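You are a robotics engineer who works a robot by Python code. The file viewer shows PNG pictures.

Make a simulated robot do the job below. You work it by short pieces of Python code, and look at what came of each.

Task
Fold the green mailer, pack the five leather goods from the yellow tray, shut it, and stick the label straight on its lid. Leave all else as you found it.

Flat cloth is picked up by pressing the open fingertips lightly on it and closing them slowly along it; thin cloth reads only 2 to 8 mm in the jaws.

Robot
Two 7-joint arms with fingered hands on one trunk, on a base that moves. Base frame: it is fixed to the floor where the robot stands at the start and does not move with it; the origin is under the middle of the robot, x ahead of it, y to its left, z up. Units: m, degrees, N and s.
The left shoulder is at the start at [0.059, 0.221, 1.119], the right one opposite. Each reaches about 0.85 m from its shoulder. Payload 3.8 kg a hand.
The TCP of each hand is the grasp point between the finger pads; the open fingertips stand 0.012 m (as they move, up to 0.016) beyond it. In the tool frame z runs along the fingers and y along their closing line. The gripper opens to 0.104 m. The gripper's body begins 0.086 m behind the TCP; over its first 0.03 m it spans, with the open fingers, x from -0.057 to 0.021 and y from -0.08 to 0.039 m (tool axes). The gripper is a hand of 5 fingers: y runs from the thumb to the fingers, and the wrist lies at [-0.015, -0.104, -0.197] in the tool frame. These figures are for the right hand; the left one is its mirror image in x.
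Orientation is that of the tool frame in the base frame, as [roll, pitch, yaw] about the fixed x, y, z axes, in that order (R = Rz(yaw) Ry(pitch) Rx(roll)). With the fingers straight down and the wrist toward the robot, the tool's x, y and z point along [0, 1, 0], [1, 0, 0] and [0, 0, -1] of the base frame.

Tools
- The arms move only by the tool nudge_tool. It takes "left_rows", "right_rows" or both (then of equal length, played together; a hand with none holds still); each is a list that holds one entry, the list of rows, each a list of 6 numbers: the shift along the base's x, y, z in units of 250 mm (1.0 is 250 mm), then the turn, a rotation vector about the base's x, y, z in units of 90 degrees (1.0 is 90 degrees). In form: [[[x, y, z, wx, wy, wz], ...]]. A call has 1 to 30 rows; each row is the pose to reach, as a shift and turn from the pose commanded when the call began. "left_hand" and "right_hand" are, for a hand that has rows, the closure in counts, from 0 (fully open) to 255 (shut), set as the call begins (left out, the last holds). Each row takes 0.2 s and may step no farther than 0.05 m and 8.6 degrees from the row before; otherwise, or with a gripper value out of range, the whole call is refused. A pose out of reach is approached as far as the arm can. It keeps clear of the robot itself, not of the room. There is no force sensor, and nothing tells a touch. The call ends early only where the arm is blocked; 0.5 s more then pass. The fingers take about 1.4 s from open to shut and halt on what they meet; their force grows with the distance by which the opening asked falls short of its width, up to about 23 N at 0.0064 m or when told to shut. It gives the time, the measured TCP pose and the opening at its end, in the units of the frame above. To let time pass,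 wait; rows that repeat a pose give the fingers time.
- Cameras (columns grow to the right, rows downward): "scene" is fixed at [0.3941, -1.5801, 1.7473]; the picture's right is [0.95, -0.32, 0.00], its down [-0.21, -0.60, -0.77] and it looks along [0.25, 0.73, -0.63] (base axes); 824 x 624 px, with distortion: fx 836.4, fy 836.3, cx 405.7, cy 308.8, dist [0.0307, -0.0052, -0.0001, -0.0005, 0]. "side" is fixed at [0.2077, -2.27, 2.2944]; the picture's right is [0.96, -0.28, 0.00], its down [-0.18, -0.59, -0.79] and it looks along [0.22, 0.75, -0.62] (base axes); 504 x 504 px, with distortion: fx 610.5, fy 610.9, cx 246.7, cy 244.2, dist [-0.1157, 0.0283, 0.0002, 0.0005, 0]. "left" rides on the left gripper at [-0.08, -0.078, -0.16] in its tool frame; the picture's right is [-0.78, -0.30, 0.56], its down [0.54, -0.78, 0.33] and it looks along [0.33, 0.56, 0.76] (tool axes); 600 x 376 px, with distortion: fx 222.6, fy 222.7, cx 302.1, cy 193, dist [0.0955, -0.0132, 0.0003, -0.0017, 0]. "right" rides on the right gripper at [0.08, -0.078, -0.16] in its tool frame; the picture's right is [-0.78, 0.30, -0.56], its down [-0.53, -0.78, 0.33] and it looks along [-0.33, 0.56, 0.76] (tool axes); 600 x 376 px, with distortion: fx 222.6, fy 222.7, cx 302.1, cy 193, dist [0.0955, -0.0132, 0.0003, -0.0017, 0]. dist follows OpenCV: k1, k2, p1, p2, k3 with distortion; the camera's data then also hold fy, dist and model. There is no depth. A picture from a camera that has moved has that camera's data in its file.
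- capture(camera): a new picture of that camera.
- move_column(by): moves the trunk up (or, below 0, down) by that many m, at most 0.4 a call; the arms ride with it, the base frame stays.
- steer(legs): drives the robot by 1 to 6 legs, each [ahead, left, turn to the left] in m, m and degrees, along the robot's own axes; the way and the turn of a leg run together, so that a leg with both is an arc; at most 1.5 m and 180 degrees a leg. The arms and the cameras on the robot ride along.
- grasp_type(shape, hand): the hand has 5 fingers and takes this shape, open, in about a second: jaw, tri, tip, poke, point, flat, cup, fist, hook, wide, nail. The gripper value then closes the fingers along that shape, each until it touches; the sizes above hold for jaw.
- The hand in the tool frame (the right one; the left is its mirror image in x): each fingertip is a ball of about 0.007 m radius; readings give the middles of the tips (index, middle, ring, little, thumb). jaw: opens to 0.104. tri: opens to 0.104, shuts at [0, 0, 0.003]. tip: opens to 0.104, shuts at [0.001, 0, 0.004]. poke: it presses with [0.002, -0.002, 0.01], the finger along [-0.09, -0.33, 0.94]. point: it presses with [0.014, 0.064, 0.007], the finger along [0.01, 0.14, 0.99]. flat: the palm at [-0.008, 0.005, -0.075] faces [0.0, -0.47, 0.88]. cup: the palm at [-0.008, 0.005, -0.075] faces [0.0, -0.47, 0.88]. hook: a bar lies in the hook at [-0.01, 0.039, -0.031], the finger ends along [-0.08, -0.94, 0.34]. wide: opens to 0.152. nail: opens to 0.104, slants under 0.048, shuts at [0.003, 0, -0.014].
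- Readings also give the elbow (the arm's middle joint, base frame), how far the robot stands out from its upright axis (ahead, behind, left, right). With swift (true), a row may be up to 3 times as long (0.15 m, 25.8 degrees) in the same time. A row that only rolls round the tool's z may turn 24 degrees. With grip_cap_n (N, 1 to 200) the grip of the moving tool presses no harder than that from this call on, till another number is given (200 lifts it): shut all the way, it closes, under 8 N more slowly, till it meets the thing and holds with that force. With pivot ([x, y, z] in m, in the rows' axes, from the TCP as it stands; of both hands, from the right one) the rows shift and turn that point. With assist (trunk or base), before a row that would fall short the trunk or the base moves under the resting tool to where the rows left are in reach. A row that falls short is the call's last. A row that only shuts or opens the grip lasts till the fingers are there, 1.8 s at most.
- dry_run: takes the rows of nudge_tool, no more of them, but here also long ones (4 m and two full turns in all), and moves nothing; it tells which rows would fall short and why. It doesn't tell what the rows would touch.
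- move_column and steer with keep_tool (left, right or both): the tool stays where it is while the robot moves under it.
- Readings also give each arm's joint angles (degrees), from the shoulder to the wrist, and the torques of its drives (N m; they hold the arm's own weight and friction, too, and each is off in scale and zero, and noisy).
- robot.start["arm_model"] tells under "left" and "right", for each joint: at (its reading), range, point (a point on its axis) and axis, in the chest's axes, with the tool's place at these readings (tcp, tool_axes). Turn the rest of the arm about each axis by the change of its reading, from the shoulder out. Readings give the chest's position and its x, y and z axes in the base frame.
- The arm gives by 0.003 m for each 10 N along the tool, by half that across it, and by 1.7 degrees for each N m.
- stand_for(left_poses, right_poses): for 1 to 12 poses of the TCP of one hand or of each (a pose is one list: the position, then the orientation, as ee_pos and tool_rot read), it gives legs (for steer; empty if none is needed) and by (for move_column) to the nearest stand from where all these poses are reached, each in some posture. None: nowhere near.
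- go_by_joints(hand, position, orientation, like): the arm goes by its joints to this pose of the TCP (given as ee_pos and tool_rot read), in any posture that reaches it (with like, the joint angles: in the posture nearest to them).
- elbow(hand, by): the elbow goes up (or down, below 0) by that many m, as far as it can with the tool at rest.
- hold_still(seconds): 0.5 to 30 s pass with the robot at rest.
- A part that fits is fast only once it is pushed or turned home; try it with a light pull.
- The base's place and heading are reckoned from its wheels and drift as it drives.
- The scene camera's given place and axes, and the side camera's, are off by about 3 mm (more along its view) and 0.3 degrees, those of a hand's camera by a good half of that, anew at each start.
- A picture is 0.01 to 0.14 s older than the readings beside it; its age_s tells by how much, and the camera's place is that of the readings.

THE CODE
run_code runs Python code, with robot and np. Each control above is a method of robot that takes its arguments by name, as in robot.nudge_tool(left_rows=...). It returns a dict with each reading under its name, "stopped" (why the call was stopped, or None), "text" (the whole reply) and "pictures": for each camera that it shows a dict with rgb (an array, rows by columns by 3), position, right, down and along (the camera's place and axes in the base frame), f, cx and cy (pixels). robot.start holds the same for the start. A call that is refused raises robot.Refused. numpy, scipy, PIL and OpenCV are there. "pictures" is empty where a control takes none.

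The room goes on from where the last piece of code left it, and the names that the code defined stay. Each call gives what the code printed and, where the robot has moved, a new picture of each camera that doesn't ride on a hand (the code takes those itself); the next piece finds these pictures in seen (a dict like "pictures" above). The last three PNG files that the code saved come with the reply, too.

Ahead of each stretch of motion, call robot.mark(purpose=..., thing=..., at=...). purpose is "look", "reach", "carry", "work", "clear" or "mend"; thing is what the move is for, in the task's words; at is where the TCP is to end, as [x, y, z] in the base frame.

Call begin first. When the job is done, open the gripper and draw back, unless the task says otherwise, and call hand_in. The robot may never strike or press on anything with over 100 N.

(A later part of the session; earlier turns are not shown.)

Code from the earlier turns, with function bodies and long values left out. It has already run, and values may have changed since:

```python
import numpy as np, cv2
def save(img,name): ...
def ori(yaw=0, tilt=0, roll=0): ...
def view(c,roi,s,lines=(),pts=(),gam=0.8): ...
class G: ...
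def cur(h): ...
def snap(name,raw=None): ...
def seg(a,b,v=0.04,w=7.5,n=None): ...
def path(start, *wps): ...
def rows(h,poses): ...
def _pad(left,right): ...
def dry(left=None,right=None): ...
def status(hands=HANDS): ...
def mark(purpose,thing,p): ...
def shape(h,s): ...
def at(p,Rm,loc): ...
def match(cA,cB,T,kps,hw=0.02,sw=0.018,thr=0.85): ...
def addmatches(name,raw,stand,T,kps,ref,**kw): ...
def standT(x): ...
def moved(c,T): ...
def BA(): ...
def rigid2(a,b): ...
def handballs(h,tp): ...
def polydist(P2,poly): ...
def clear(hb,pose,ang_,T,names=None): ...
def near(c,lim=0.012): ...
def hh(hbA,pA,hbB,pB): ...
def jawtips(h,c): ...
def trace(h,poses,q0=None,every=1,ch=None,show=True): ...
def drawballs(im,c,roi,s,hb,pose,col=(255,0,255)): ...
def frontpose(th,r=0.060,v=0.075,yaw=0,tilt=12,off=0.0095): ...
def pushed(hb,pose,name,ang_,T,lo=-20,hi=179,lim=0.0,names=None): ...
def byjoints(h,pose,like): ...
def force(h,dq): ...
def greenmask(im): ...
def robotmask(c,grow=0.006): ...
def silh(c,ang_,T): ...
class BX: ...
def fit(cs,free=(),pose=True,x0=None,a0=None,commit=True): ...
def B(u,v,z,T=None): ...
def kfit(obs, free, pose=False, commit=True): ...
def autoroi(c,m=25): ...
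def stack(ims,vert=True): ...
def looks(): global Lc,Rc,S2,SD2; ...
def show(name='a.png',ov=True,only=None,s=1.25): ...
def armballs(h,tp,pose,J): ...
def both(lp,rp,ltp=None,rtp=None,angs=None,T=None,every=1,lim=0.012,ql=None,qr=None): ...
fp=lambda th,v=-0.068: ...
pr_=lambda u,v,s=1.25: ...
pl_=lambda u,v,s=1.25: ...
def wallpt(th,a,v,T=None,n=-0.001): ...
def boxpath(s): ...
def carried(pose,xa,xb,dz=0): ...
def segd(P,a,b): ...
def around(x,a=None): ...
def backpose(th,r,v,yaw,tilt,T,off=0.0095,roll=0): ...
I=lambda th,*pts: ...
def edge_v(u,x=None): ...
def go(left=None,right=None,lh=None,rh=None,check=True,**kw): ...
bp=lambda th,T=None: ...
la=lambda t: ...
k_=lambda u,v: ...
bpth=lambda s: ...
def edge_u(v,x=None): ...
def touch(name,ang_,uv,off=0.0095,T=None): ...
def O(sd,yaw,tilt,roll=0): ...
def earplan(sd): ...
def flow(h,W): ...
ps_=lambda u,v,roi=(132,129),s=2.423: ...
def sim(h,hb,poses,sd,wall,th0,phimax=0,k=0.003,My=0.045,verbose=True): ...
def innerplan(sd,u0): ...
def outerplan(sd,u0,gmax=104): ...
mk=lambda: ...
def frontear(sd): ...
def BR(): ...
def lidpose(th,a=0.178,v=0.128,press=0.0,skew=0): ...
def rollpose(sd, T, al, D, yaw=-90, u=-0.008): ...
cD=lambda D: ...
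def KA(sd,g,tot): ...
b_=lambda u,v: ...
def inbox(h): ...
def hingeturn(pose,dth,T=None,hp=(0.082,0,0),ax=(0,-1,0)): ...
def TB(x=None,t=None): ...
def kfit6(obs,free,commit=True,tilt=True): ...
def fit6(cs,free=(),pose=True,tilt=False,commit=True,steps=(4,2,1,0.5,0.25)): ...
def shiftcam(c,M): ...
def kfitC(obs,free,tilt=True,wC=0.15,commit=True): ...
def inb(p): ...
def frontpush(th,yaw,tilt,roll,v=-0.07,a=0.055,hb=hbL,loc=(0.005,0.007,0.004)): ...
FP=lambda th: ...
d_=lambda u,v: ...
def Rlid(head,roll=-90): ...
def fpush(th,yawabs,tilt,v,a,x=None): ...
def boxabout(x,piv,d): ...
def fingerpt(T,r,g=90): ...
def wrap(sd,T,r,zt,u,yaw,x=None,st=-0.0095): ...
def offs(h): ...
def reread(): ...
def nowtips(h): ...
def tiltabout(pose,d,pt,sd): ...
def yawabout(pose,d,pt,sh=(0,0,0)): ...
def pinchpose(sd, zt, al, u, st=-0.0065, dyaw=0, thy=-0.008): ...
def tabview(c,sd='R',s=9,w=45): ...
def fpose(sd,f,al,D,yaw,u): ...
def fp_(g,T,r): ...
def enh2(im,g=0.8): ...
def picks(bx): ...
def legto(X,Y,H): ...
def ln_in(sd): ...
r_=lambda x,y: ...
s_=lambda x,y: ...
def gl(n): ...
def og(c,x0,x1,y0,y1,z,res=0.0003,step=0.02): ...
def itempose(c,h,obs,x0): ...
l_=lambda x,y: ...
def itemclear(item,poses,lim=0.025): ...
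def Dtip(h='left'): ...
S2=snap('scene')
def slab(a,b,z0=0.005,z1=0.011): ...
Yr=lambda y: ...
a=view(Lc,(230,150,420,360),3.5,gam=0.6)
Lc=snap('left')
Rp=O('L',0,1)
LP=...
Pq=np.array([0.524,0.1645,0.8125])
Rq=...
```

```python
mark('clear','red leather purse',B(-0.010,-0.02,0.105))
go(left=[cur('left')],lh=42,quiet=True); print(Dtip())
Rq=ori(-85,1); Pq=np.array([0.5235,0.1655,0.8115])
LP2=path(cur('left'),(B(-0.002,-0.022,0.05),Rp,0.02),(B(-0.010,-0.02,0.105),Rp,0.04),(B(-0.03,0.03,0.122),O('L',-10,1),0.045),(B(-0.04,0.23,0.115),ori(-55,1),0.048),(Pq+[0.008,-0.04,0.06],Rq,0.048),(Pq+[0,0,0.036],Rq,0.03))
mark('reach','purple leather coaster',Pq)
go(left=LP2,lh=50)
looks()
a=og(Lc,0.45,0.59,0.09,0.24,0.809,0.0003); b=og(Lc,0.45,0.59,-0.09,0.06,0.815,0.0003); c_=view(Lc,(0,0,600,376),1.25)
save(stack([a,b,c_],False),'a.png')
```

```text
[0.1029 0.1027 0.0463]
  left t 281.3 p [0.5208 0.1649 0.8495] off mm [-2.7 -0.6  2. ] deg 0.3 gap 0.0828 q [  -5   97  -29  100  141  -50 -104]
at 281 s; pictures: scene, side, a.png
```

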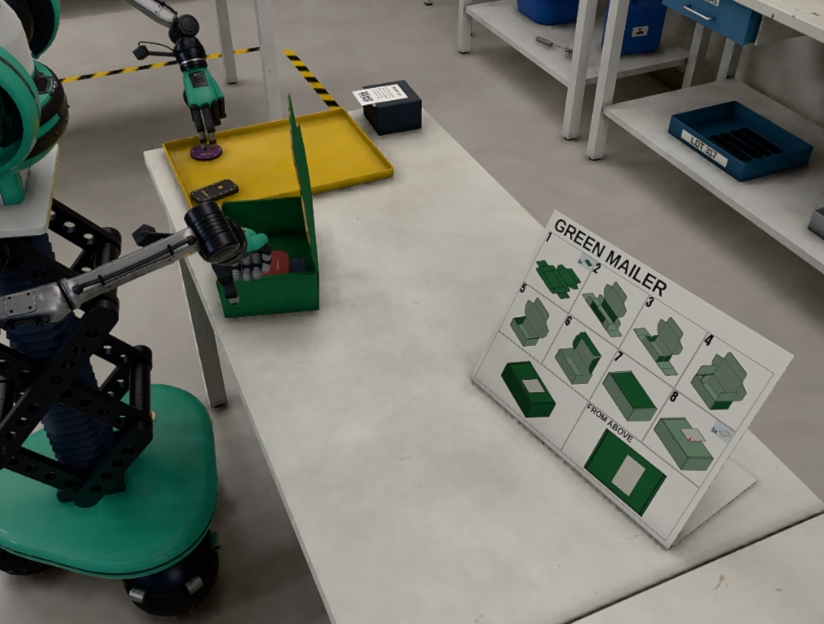

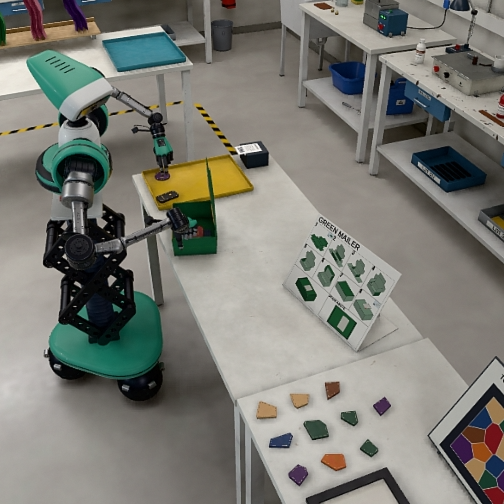

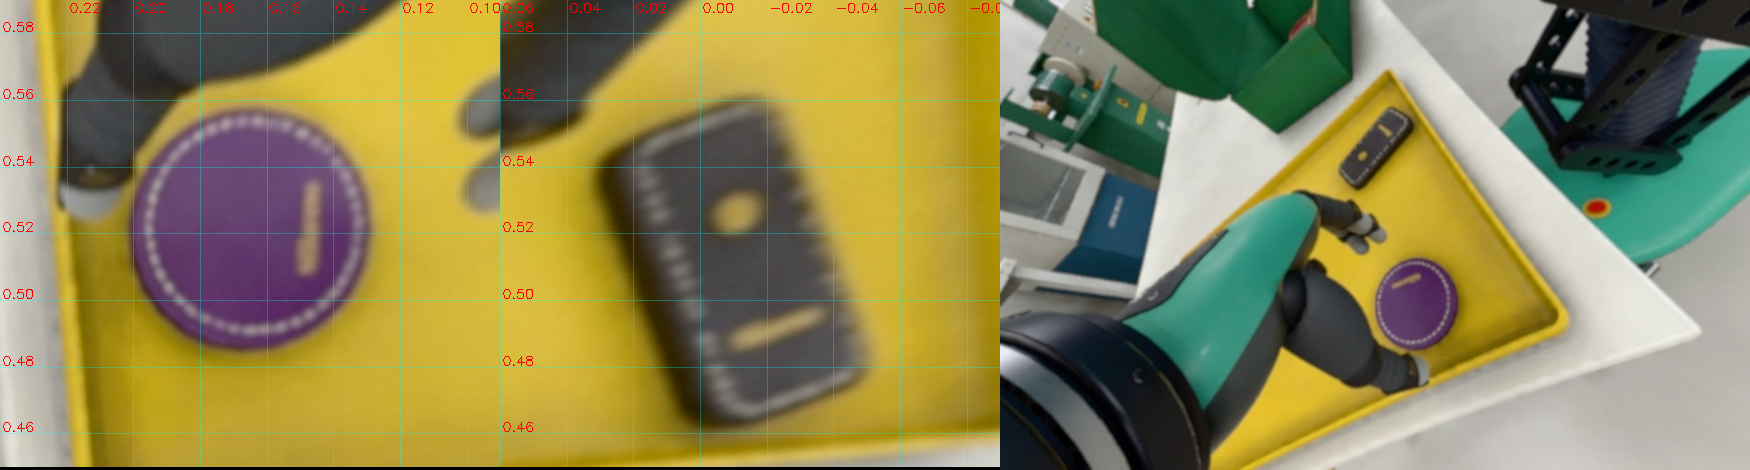

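```python
a=og(Lc,0.43,0.60,0.11,0.26,0.82,0.00025,0.01); b=og(S2,0.43,0.60,0.11,0.26,0.82,0.00025,0.01)
save(stack([a,b],False),'a.png')
for yw in (-125,-135):
    Rq=ori(yw,1); LP=path(cur('left'),(Pq+[0,0,0.022],Rq,0.01),(Pq,Rq,0.008)); q,Js=trace('left',LP,every=4)
```

```text
0 [  -5   91  -25   97  133  -58 -104] err 0.000 0.0 elb [0.27 0.31 1.22] wr [0.54 0.27 1.04]
4 [   9   73  -24   89  108  -86 -114] err 0.000 0.0 elb [0.28 0.29 1.14] wr [0.59 0.25 1.03]
8 [  16   69  -31   85  105  -89 -120] err 0.000 0.0 elb [0.29 0.28 1.12] wr [0.6  0.25 1.01]
0 [  -5   91  -25   97  132  -58 -104] err 0.000 0.0 elb [0.27 0.31 1.22] wr [0.54 0.27 1.04]
4 [  10   72  -24   89  108  -88 -115] err 0.000 0.0 elb [0.28 0.29 1.14] wr [0.59 0.25 1.03]
8 [  22   68  -36   85  102  -94 -126] err 0.000 0.0 elb [0.3  0.28 1.12] wr [0.61 0.23 1.01]
9 [  23   68  -38   84  102  -93 -126] err 0.000 0.0 elb [0.3  0.27 1.12] wr [0.61 0.23 1.01]
at 281 s; pictures: a.png
```

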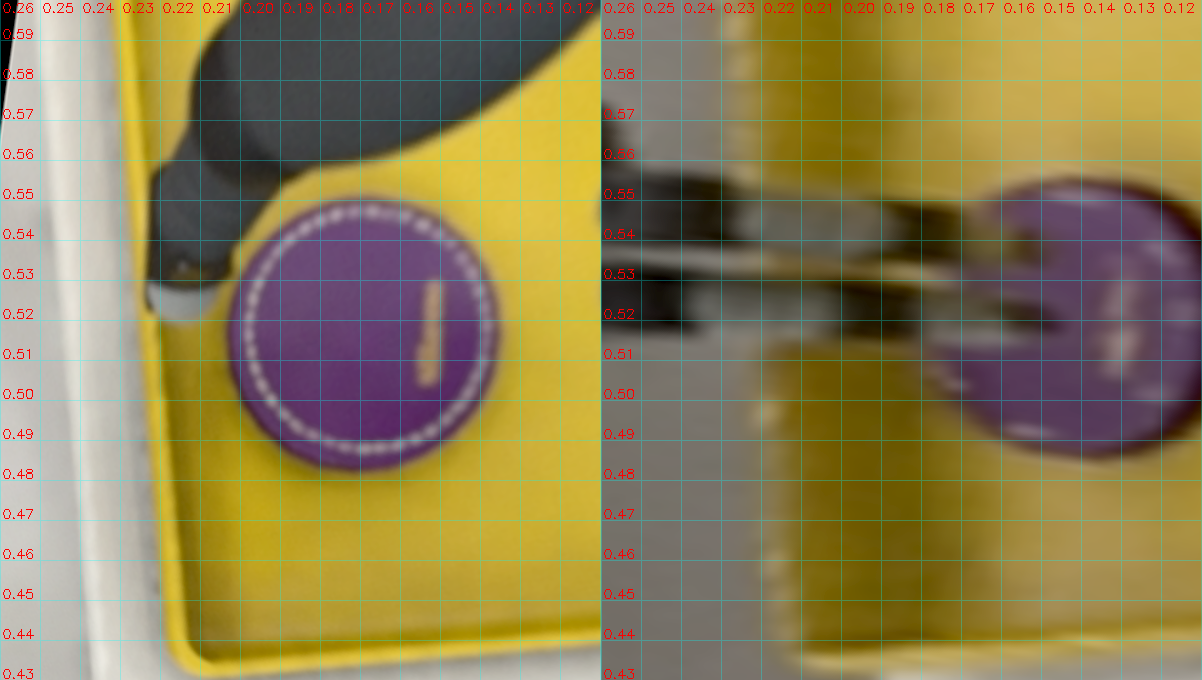

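```python
Rq=ori(-130,1); Pq=np.array([0.5235,0.1645,0.8118])
go(left=path(cur('left'),(Pq+[0,0,0.02],Rq,0.01,8.3),(Pq,Rq,0.007)),lh=56); print(G.r['left_fingertips'])
Lc=snap('left'); a0=view(Lc,(230,150,420,360),3,gam=0.6)
go(left=[(Pq,Rq)]*7,lh=255,grip_cap_n=6); print(G.r['left_fingertips'],Dtip())
Lc=snap('left'); a=view(Lc,(230,150,420,360),3,gam=0.6)
if 0.074<Dtip()[0]<0.083:
    mark('carry','purple leather coaster',B(0,-0.022,0.039))
    go(left=path(cur('left'),(Pq+[0,0,0.012],Rq,0.006),(Pq+[0,-0.004,0.028],Rq,0.009))); print(G.r['left_fingertips'],Dtip())
Lc=snap('left'); save(stack([a0,a,view(Lc,(230,150,420,360),3,gam=0.6)],False),'a.png')
```

```text
left t 283.6 p [0.5215 0.1638 0.815 ] off mm [-2.  -0.7  3.2] deg 0.3 gap 0.0811 q [  15   67  -28   85  101  -93 -122]
[[-0.0092, 0.0479, 0.0044], [0.0084, 0.0489, 0.0039], [0.0258, -0.007, -0.0551], [0.0359, -0.0081, -0.0621], [-0.0013, -0.0497, 0.0031]]
  left t 285.5 p [0.5238 0.1638 0.8158] off mm [ 0.3 -0.7  4. ] deg 0.7 gap 0.0657 q [  15   67  -28   85  101  -93 -122]
[[-0.0096, 0.0378, 0.0043], [0.0088, 0.039, 0.0045], [0.0245, -0.0075, -0.061], [0.0356, -0.0078, -0.0667], [-0.0001, -0.0428, 0.0026]] [0.0806 0.0818 0.0353]
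  left t 286.7 p [0.5212 0.1597 0.8421] off mm [-2.3 -0.8  2.3] deg 0.3 gap 0.066 q [  15   70  -26   89  103  -94 -119]
[[-0.0092, 0.0389, 0.0039], [0.0097, 0.0392, 0.004], [0.0248, -0.0046, -0.0652], [0.0366, -0.005, -0.0694], [0.0006, -0.0421, 0.0027]] [0.081  0.0813 0.0375]
at 287 s; pictures: scene, side, a.png
```

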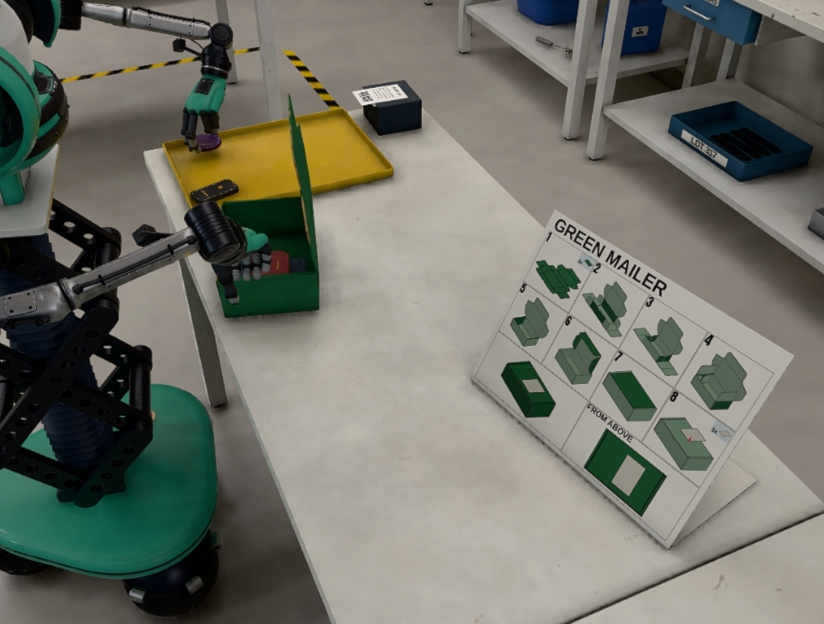

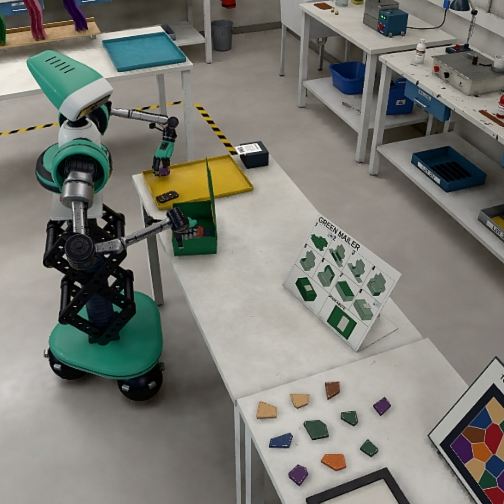

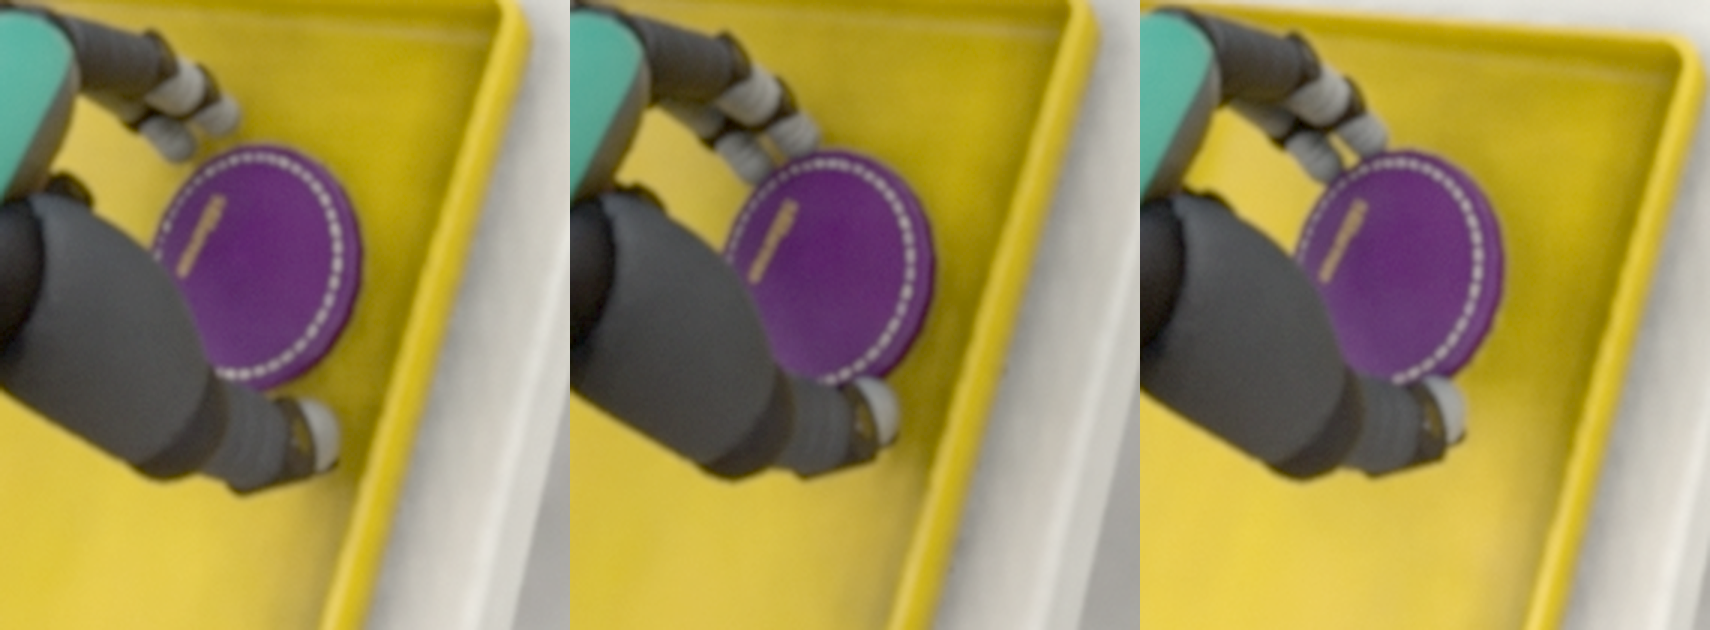

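```python
Rp=O('L',-72,1)
LP=path(cur('left'),(np.array([0.535,0.12,0.87]),ori(-122,1),0.025),(B(-0.055,0.27,0.112),O('L',-88,1),0.04),(B(-0.04,0.17,0.116),O('L',-76,1),0.04),(B(-0.026,0.01,0.114),Rp,0.04),(B(-0.010,-0.018,0.095),Rp,0.03),(B(-0.002,-0.020,0.056),Rp,0.022),(B(0.0,-0.020,0.036),Rp,0.010))
Q=both(LP,None,lim=0.025,every=1); itemclear(slab(0.07,0.07,0,0.012),LP,0.02)
```

```text
0   L[] R[]
1   L[] R[]
2   L[] R[]
3   L[] R[]
4   L[] R[]
5   L[] R[]
6   L[] R[]
7   L[] R[]
8   L[] R[]
9   L[] R[]
10   L[topL:th3 24] R[]
11   L[] R[]
12   L[] R[]
13   L[lid:palm 22] R[]
14   L[lid:palm 18] R[]
15   L[lid:palm 16] R[]
16   L[lid:palm 16] R[]
17   L[lid:palm 16 base:th3 25] R[]
end q [ 45  19 -65  92  57 -59 -20] [-14  63  10 119  98 -70 -58]
0  | 1  | 2  | 3  | 4  | 5  | 6  | 7  | 8  | 9  | 10  | 11  | 12  | 13  | 14  | 15  | 16  | 17  |
at 287 s; pictures: none, as the robot has not moved
```

```python
go(left=LP); print(G.r['left_fingertips'],Dtip(),inbox('left')[0])
looks(); show(ov=False)
```

```text
left t 290.7 p [ 0.5648 -0.3377  0.8422] off mm [-0.7 -2.5  4.2] deg 0.5 gap 0.0655 q [ 39  15 -58  92  52 -65 -24]
[[-0.009, 0.0383, 0.0037], [0.0095, 0.039, 0.0026], [0.0248, -0.0046, -0.0652], [0.0366, -0.005, -0.0694], [-0.0009, -0.0432, 0.002]] [0.0815 0.0822 0.0386] [-0.0002 -0.0226  0.0402]
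scene roi (191, 67, 344, 340) scale 3.200
at 291 s; pictures: scene, side, a.png
```

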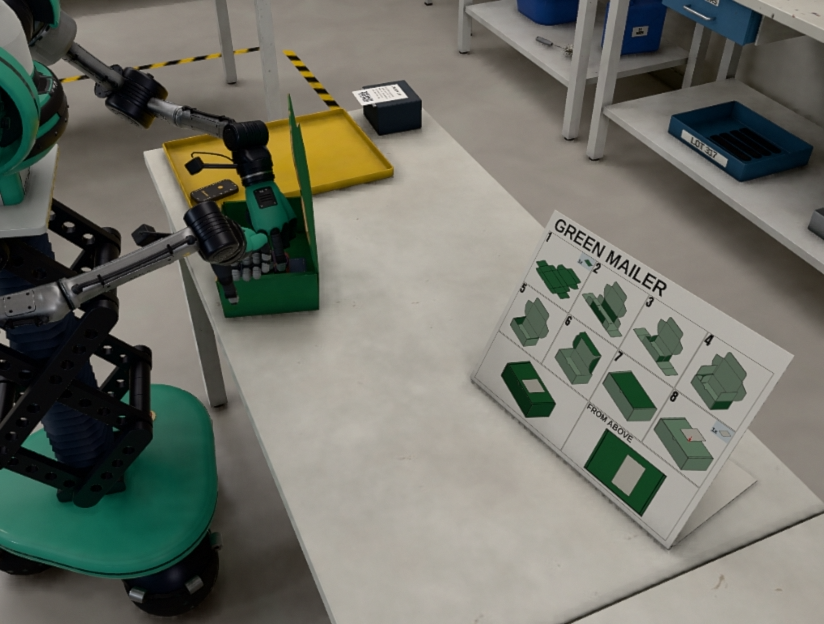

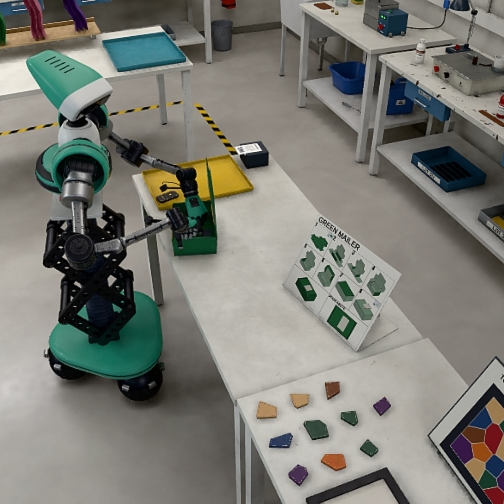

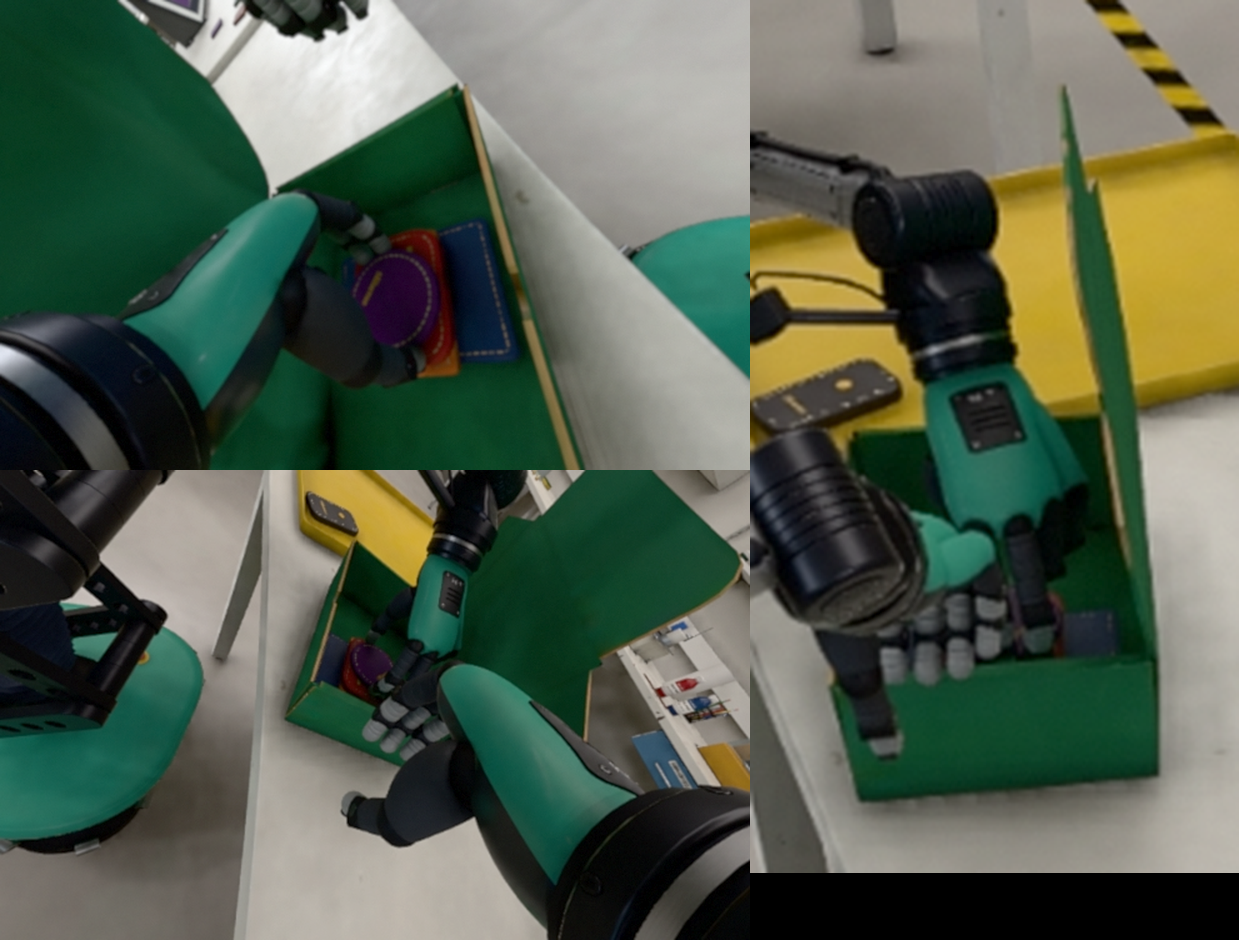

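```python
mark('clear','purple leather coaster',B(-0.02,-0.015,0.105))
go(left=[cur('left')],lh=55,quiet=True); print(Dtip())
Rq=ori(-71,1); Pq=np.array([0.5145,-0.0145,0.8115])
LP2=path(cur('left'),(B(-0.004,-0.020,0.058),Rp,0.02),(B(-0.018,-0.015,0.103),Rp,0.04),(B(-0.04,0.04,0.118),O('L',-68,1),0.045),(B(-0.085,0.20,0.114),Rq,0.048),(Pq+[0,-0.008,0.062],Rq,0.04),(Pq+[0,0,0.04],Rq,0.03))
tp=np.array(G.r['left_fingertips']); Q=both(LP2,None,ltp=tp,lim=0.025,every=1)
mark('reach','black leather key case',Pq)
go(left=LP2,lh=85)
looks()
b=og(Lc,0.44,0.59,-0.10,0.06,0.815,0.0003); c_=view(Lc,(0,0,600,376),1.35)
save(stack([b,c_],False),'a.png')
```

```text
[0.0969 0.1016 0.0422]
0   L[lid:palm 17] R[]
1   L[lid:palm 23] R[]
2   L[] R[]
3   L[] R[]
4   L[] R[]
5   L[] R[]
6   L[topL:idx3 25] R[]
7   L[] R[]
8   L[] R[]
9   L[] R[]
10   L[] R[]
end q [ 10  82 -38 125  88 -36 -38] [-14  62  11 119  98 -71 -58]
  left t 295.0 p [ 0.5132 -0.0141  0.8545] off mm [-1.3  0.4  3. ] deg 0.4 gap 0.0681 q [ -1  79 -26 125  86 -39 -38]
at 295 s; pictures: scene, side, a.png
```

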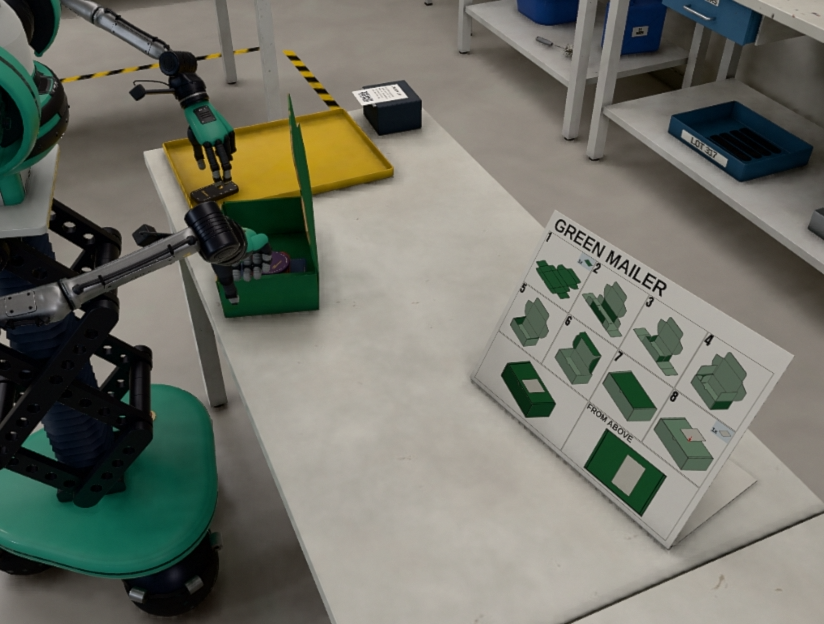

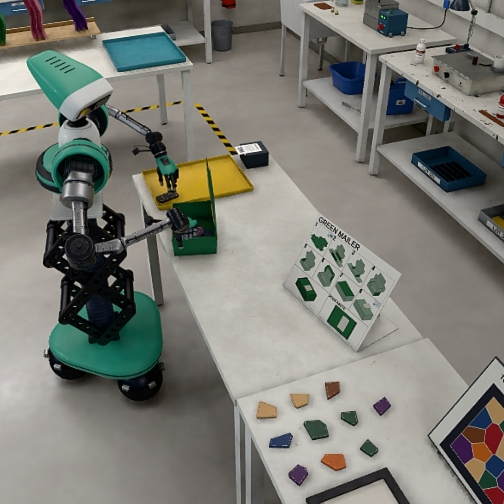

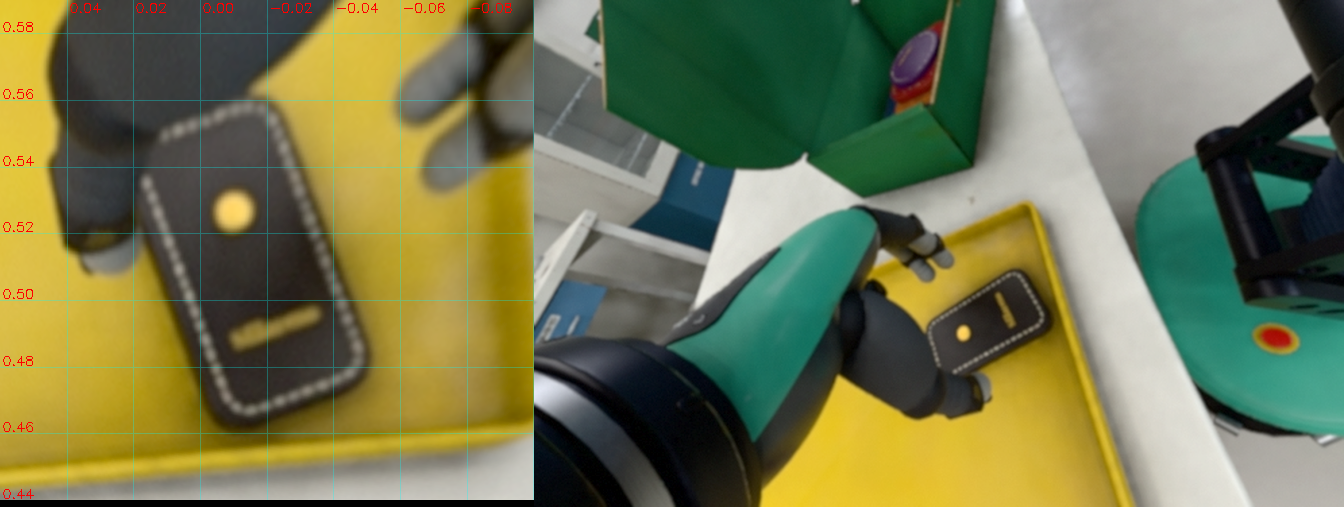

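```python
Rq=ori(-70.5,1); Pq=np.array([0.5145,-0.0142,0.8118])
go(left=path(cur('left'),(Pq+[0,0,0.014],Rq,0.014),(Pq,Rq,0.007)),lh=100); print(G.r['left_fingertips'])
go(left=[(Pq,Rq)]*6,lh=255,grip_cap_n=13); print(G.r['left_fingertips'],Dtip())
Lc=snap('left'); a=view(Lc,(230,150,420,360),3,gam=0.6)
if 0.05<Dtip()[0]<0.059:
    mark('carry','black leather key case',B(0,-0.022,0.045))
    go(left=path(cur('left'),(Pq+[0,0,0.012],Rq,0.006),(Pq+[0.002,-0.002,0.03],Rq,0.01))); print(G.r['left_fingertips'],Dtip())
Lc=snap('left'); save(stack([a,view(Lc,(230,150,420,360),3,gam=0.6)],False),'a.png')
```

```text
left t 296.3 p [ 0.5125 -0.0156  0.8161] off mm [-2.  -1.4  4.3] deg 0.4 gap 0.0647 q [ -1  73 -29 120  81 -39 -40]
[[-0.0097, 0.0382, 0.0039], [0.0084, 0.0397, 0.0046], [0.0251, -0.0072, -0.0548], [0.0372, -0.0076, -0.0608], [0.0, -0.0415, 0.0033]]
  left t 298.0 p [ 0.5135 -0.0158  0.8159] off mm [-1.  -1.6  4.1] deg 0.7 gap 0.0442 q [ -1  73 -29 120  81 -40 -40]
[[-0.0096, 0.0251, 0.0042], [0.0091, 0.0245, 0.0036], [0.0245, -0.0066, -0.059], [0.0356, -0.0077, -0.0645], [-0.0001, -0.035, 0.0034]] [0.0601 0.0595 0.0284]
at 298 s; pictures: scene, side, a.png
```

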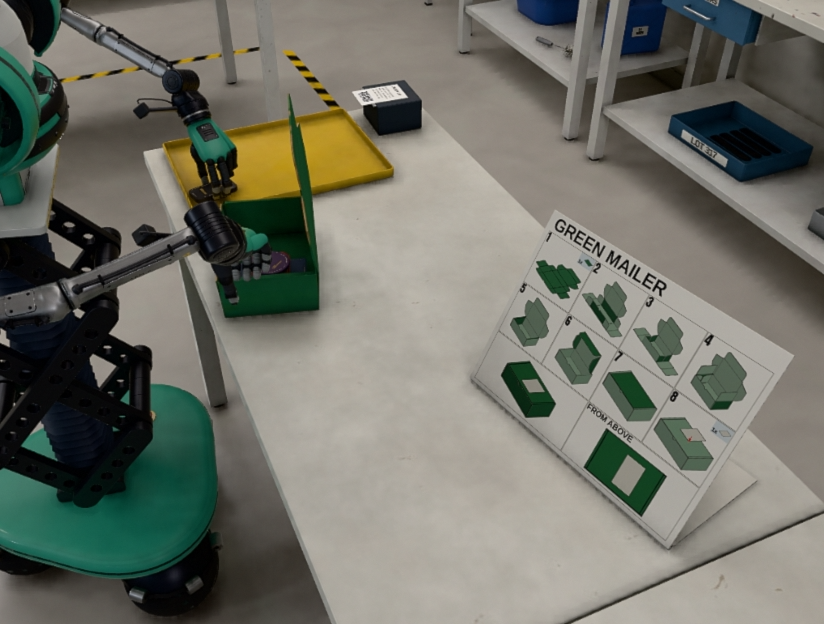

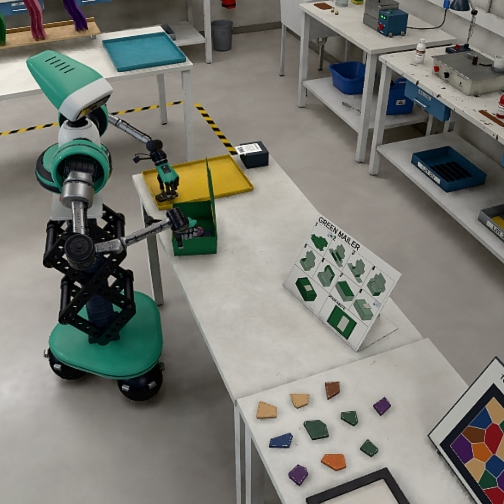

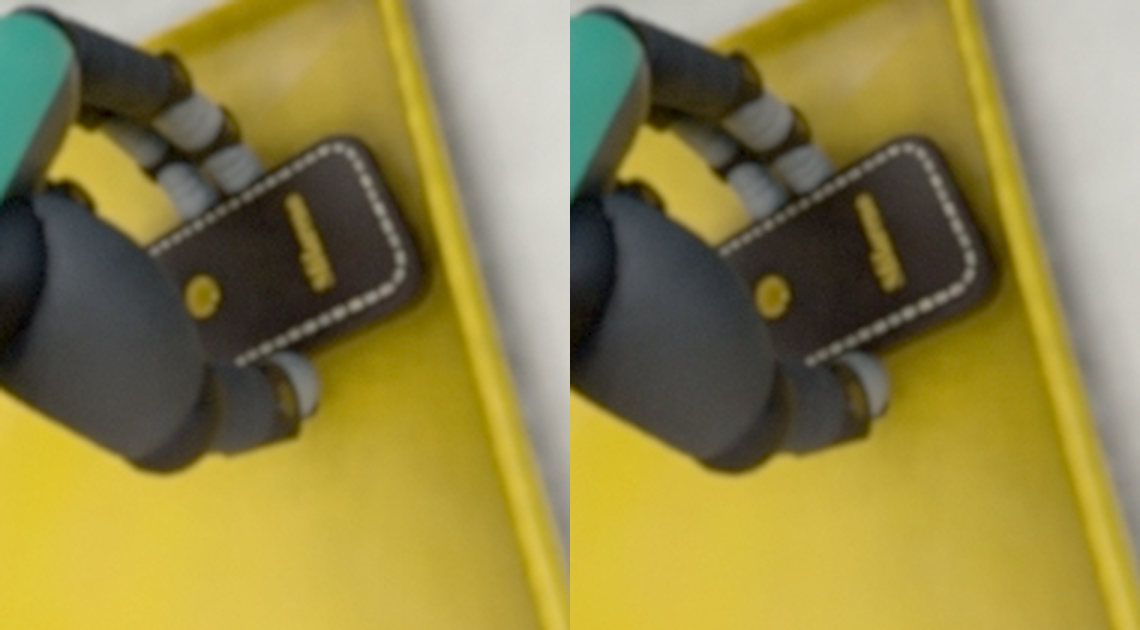

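```python
go(left=[(Pq+[0,0,0.0015],Rq),(Pq+[0,0,0.003],Rq),(Pq+[0,0,0.004],Rq)],lh=255); print(G.r['left_fingertips'],Dtip())
if 0.05<Dtip()[0]<0.058:
    mark('carry','black leather key case',B(0,-0.022,0.045))
    go(left=path(cur('left'),(Pq+[0,0,0.014],Rq,0.006),(Pq+[0.002,-0.002,0.032],Rq,0.01))); print(G.r['left_fingertips'],Dtip())
Lc=snap('left'); save(stack([a,view(Lc,(230,150,420,360),3,gam=0.6)],False),'a.png')
```

```text
left t 299.1 p [ 0.5118 -0.0154  0.8168] off mm [-2.7 -1.2  1. ] deg 0.3 gap 0.0434 q [ -1  74 -29 120  82 -39 -40]
[[-0.0096, 0.0251, 0.0042], [0.0081, 0.0257, 0.0035], [0.0252, -0.0059, -0.065], [0.037, -0.0057, -0.07], [-0.0001, -0.035, 0.0034]] [0.0601 0.0607 0.0291]
at 299 s; pictures: scene, side, a.png
```

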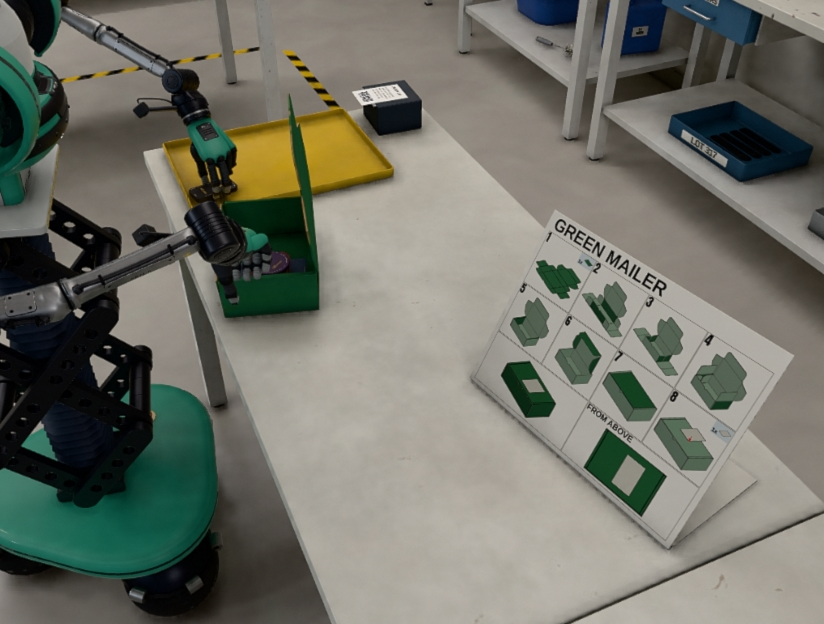

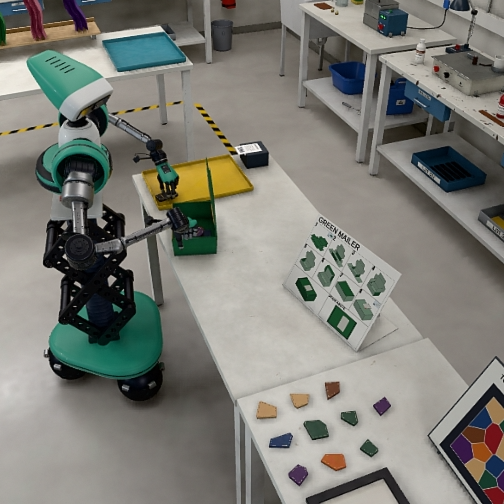

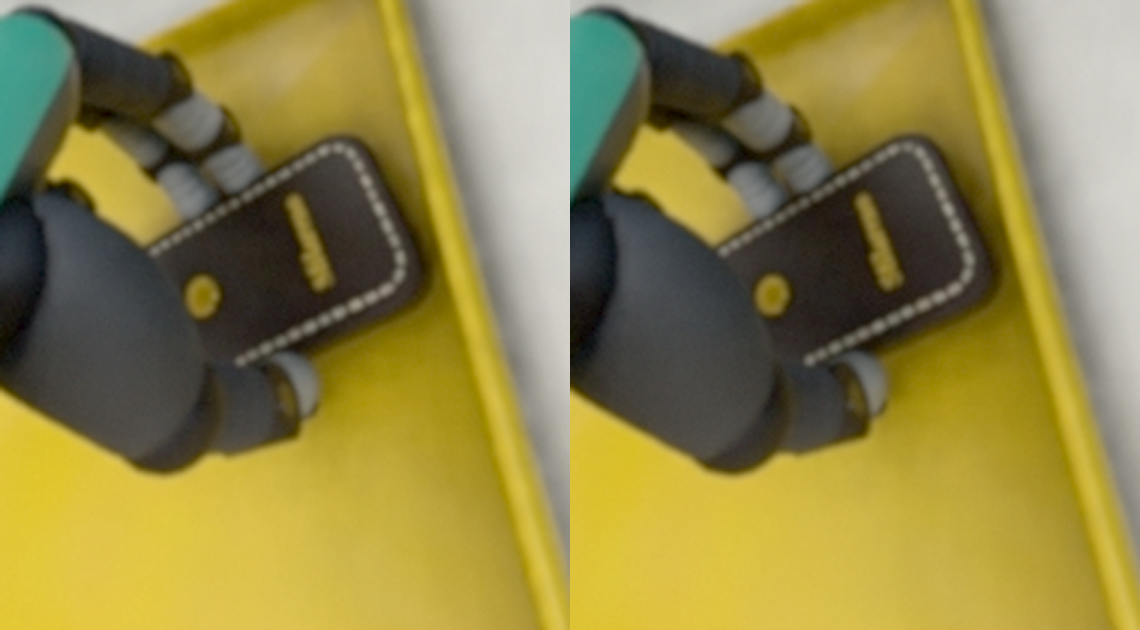

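```python
mark('carry','black leather key case',B(0,-0.022,0.045))
go(left=path(cur('left'),(Pq+[0,0,0.012],Rq,0.004),(Pq+[0.002,-0.002,0.032],Rq,0.01)),lh=255,grip_cap_n=18); print(G.r['left_fingertips'],Dtip())
Lc=snap('left'); save(stack([a,view(Lc,(230,150,420,360),3,gam=0.6)],False),'a.png')
```

```text
left t 300.6 p [ 0.5139 -0.0172  0.8455] off mm [-2.6 -1.   1.7] deg 0.3 gap 0.0426 q [ -1  77 -27 124  84 -40 -37]
[[-0.0096, 0.0251, 0.0042], [0.0095, 0.0248, 0.0043], [0.0252, -0.004, -0.0649], [0.0376, -0.0052, -0.0706], [-0.0022, -0.036, 0.0027]] [0.0611 0.0608 0.032 ]
at 301 s; pictures: scene, side, a.png
```

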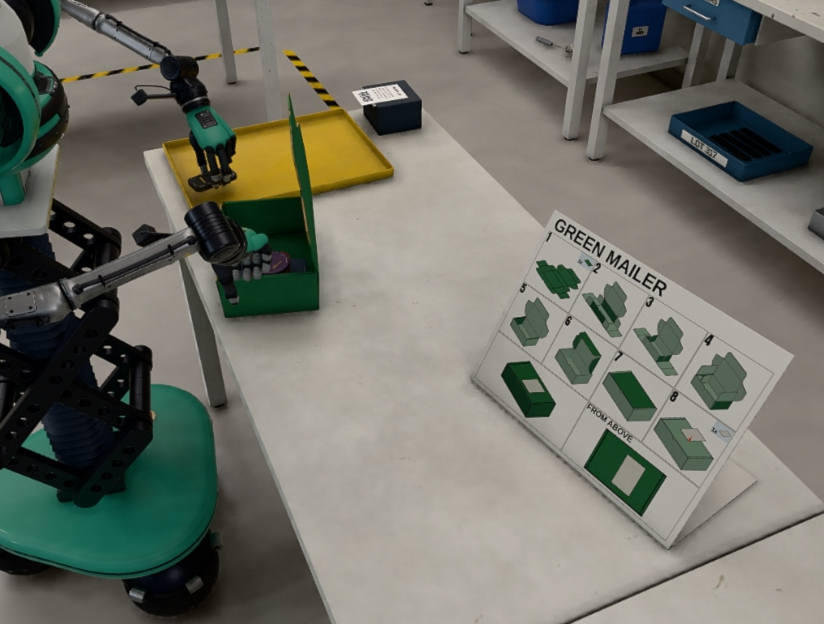

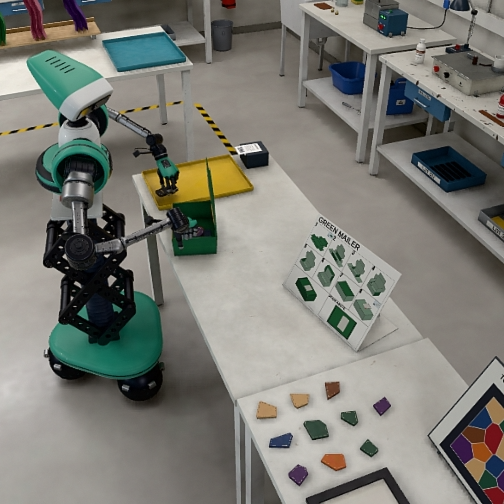

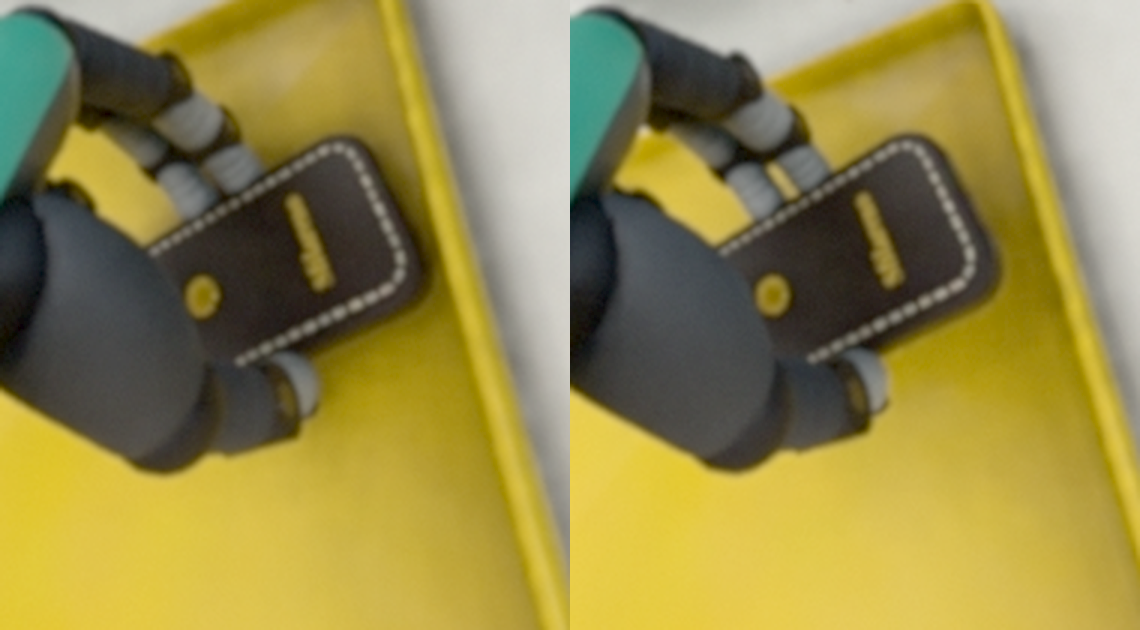

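```python
Rp=O('L',0,1)
LP=path(cur('left'),(np.array([0.53,-0.04,0.895]),ori(-60,1),0.03),(B(-0.05,0.19,0.116),O('L',-30,1),0.04),(B(-0.02,0.02,0.114),O('L',-5,1),0.04),(B(-0.002,-0.018,0.095),Rp,0.03),(B(0.005,-0.021,0.063),Rp,0.02),(B(0.007,-0.021,0.043),Rp,0.010))
Q=both(LP,None,lim=0.02,every=1); itemclear(slab(0.096,0.056,0,0.012),LP,0.02)
```

```text
0   L[] R[]
1   L[] R[]
2   L[] R[]
3   L[] R[]
4   L[] R[]
5   L[] R[]
6   L[] R[]
7   L[] R[]
8   L[] R[]
9   L[] R[]
10   L[lid:mid1 19] R[]
11   L[lid:mid1 17] R[]
12 hh 48 cam/idx1  L[lid:mid1 17 back:mid1 19] R[]
13 hh 46 cam/idx1  L[back:mid1 17 lid:mid1 17] R[]
end q [ 33   6 -65  99  -3 -86  60] [-14  63  11 119  98 -70 -58]
0  | 1  | 2  | 3  | 4  | 5  | 6  | 7  | 8  | 9  | 10  | 11  | 12  | 13  |
at 301 s; pictures: none, as the robot has not moved
```

```python
go(left=LP); print(G.r['left_fingertips'],Dtip(),inbox('left')[0])
looks(); show(only=['front','back','lid','tuck','wingL','wingR','outL','outR','topL','topR'])
```

```text
left t 303.7 p [ 0.5696 -0.3389  0.8491] off mm [-2.6 -1.4  4.1] deg 0.1 gap 0.0422 q [ 29   4 -60  99  -7 -86  55]
[[-0.0096, 0.0251, 0.0042], [0.0095, 0.0248, 0.0043], [0.0252, -0.004, -0.0649], [0.0376, -0.0052, -0.0706], [0.0015, -0.0361, 0.0028]] [0.0612 0.0609 0.0321] [ 0.0048 -0.0228  0.0471]
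scene roi (191, 67, 344, 340) scale 3.200
at 304 s; pictures: scene, side, a.png
```

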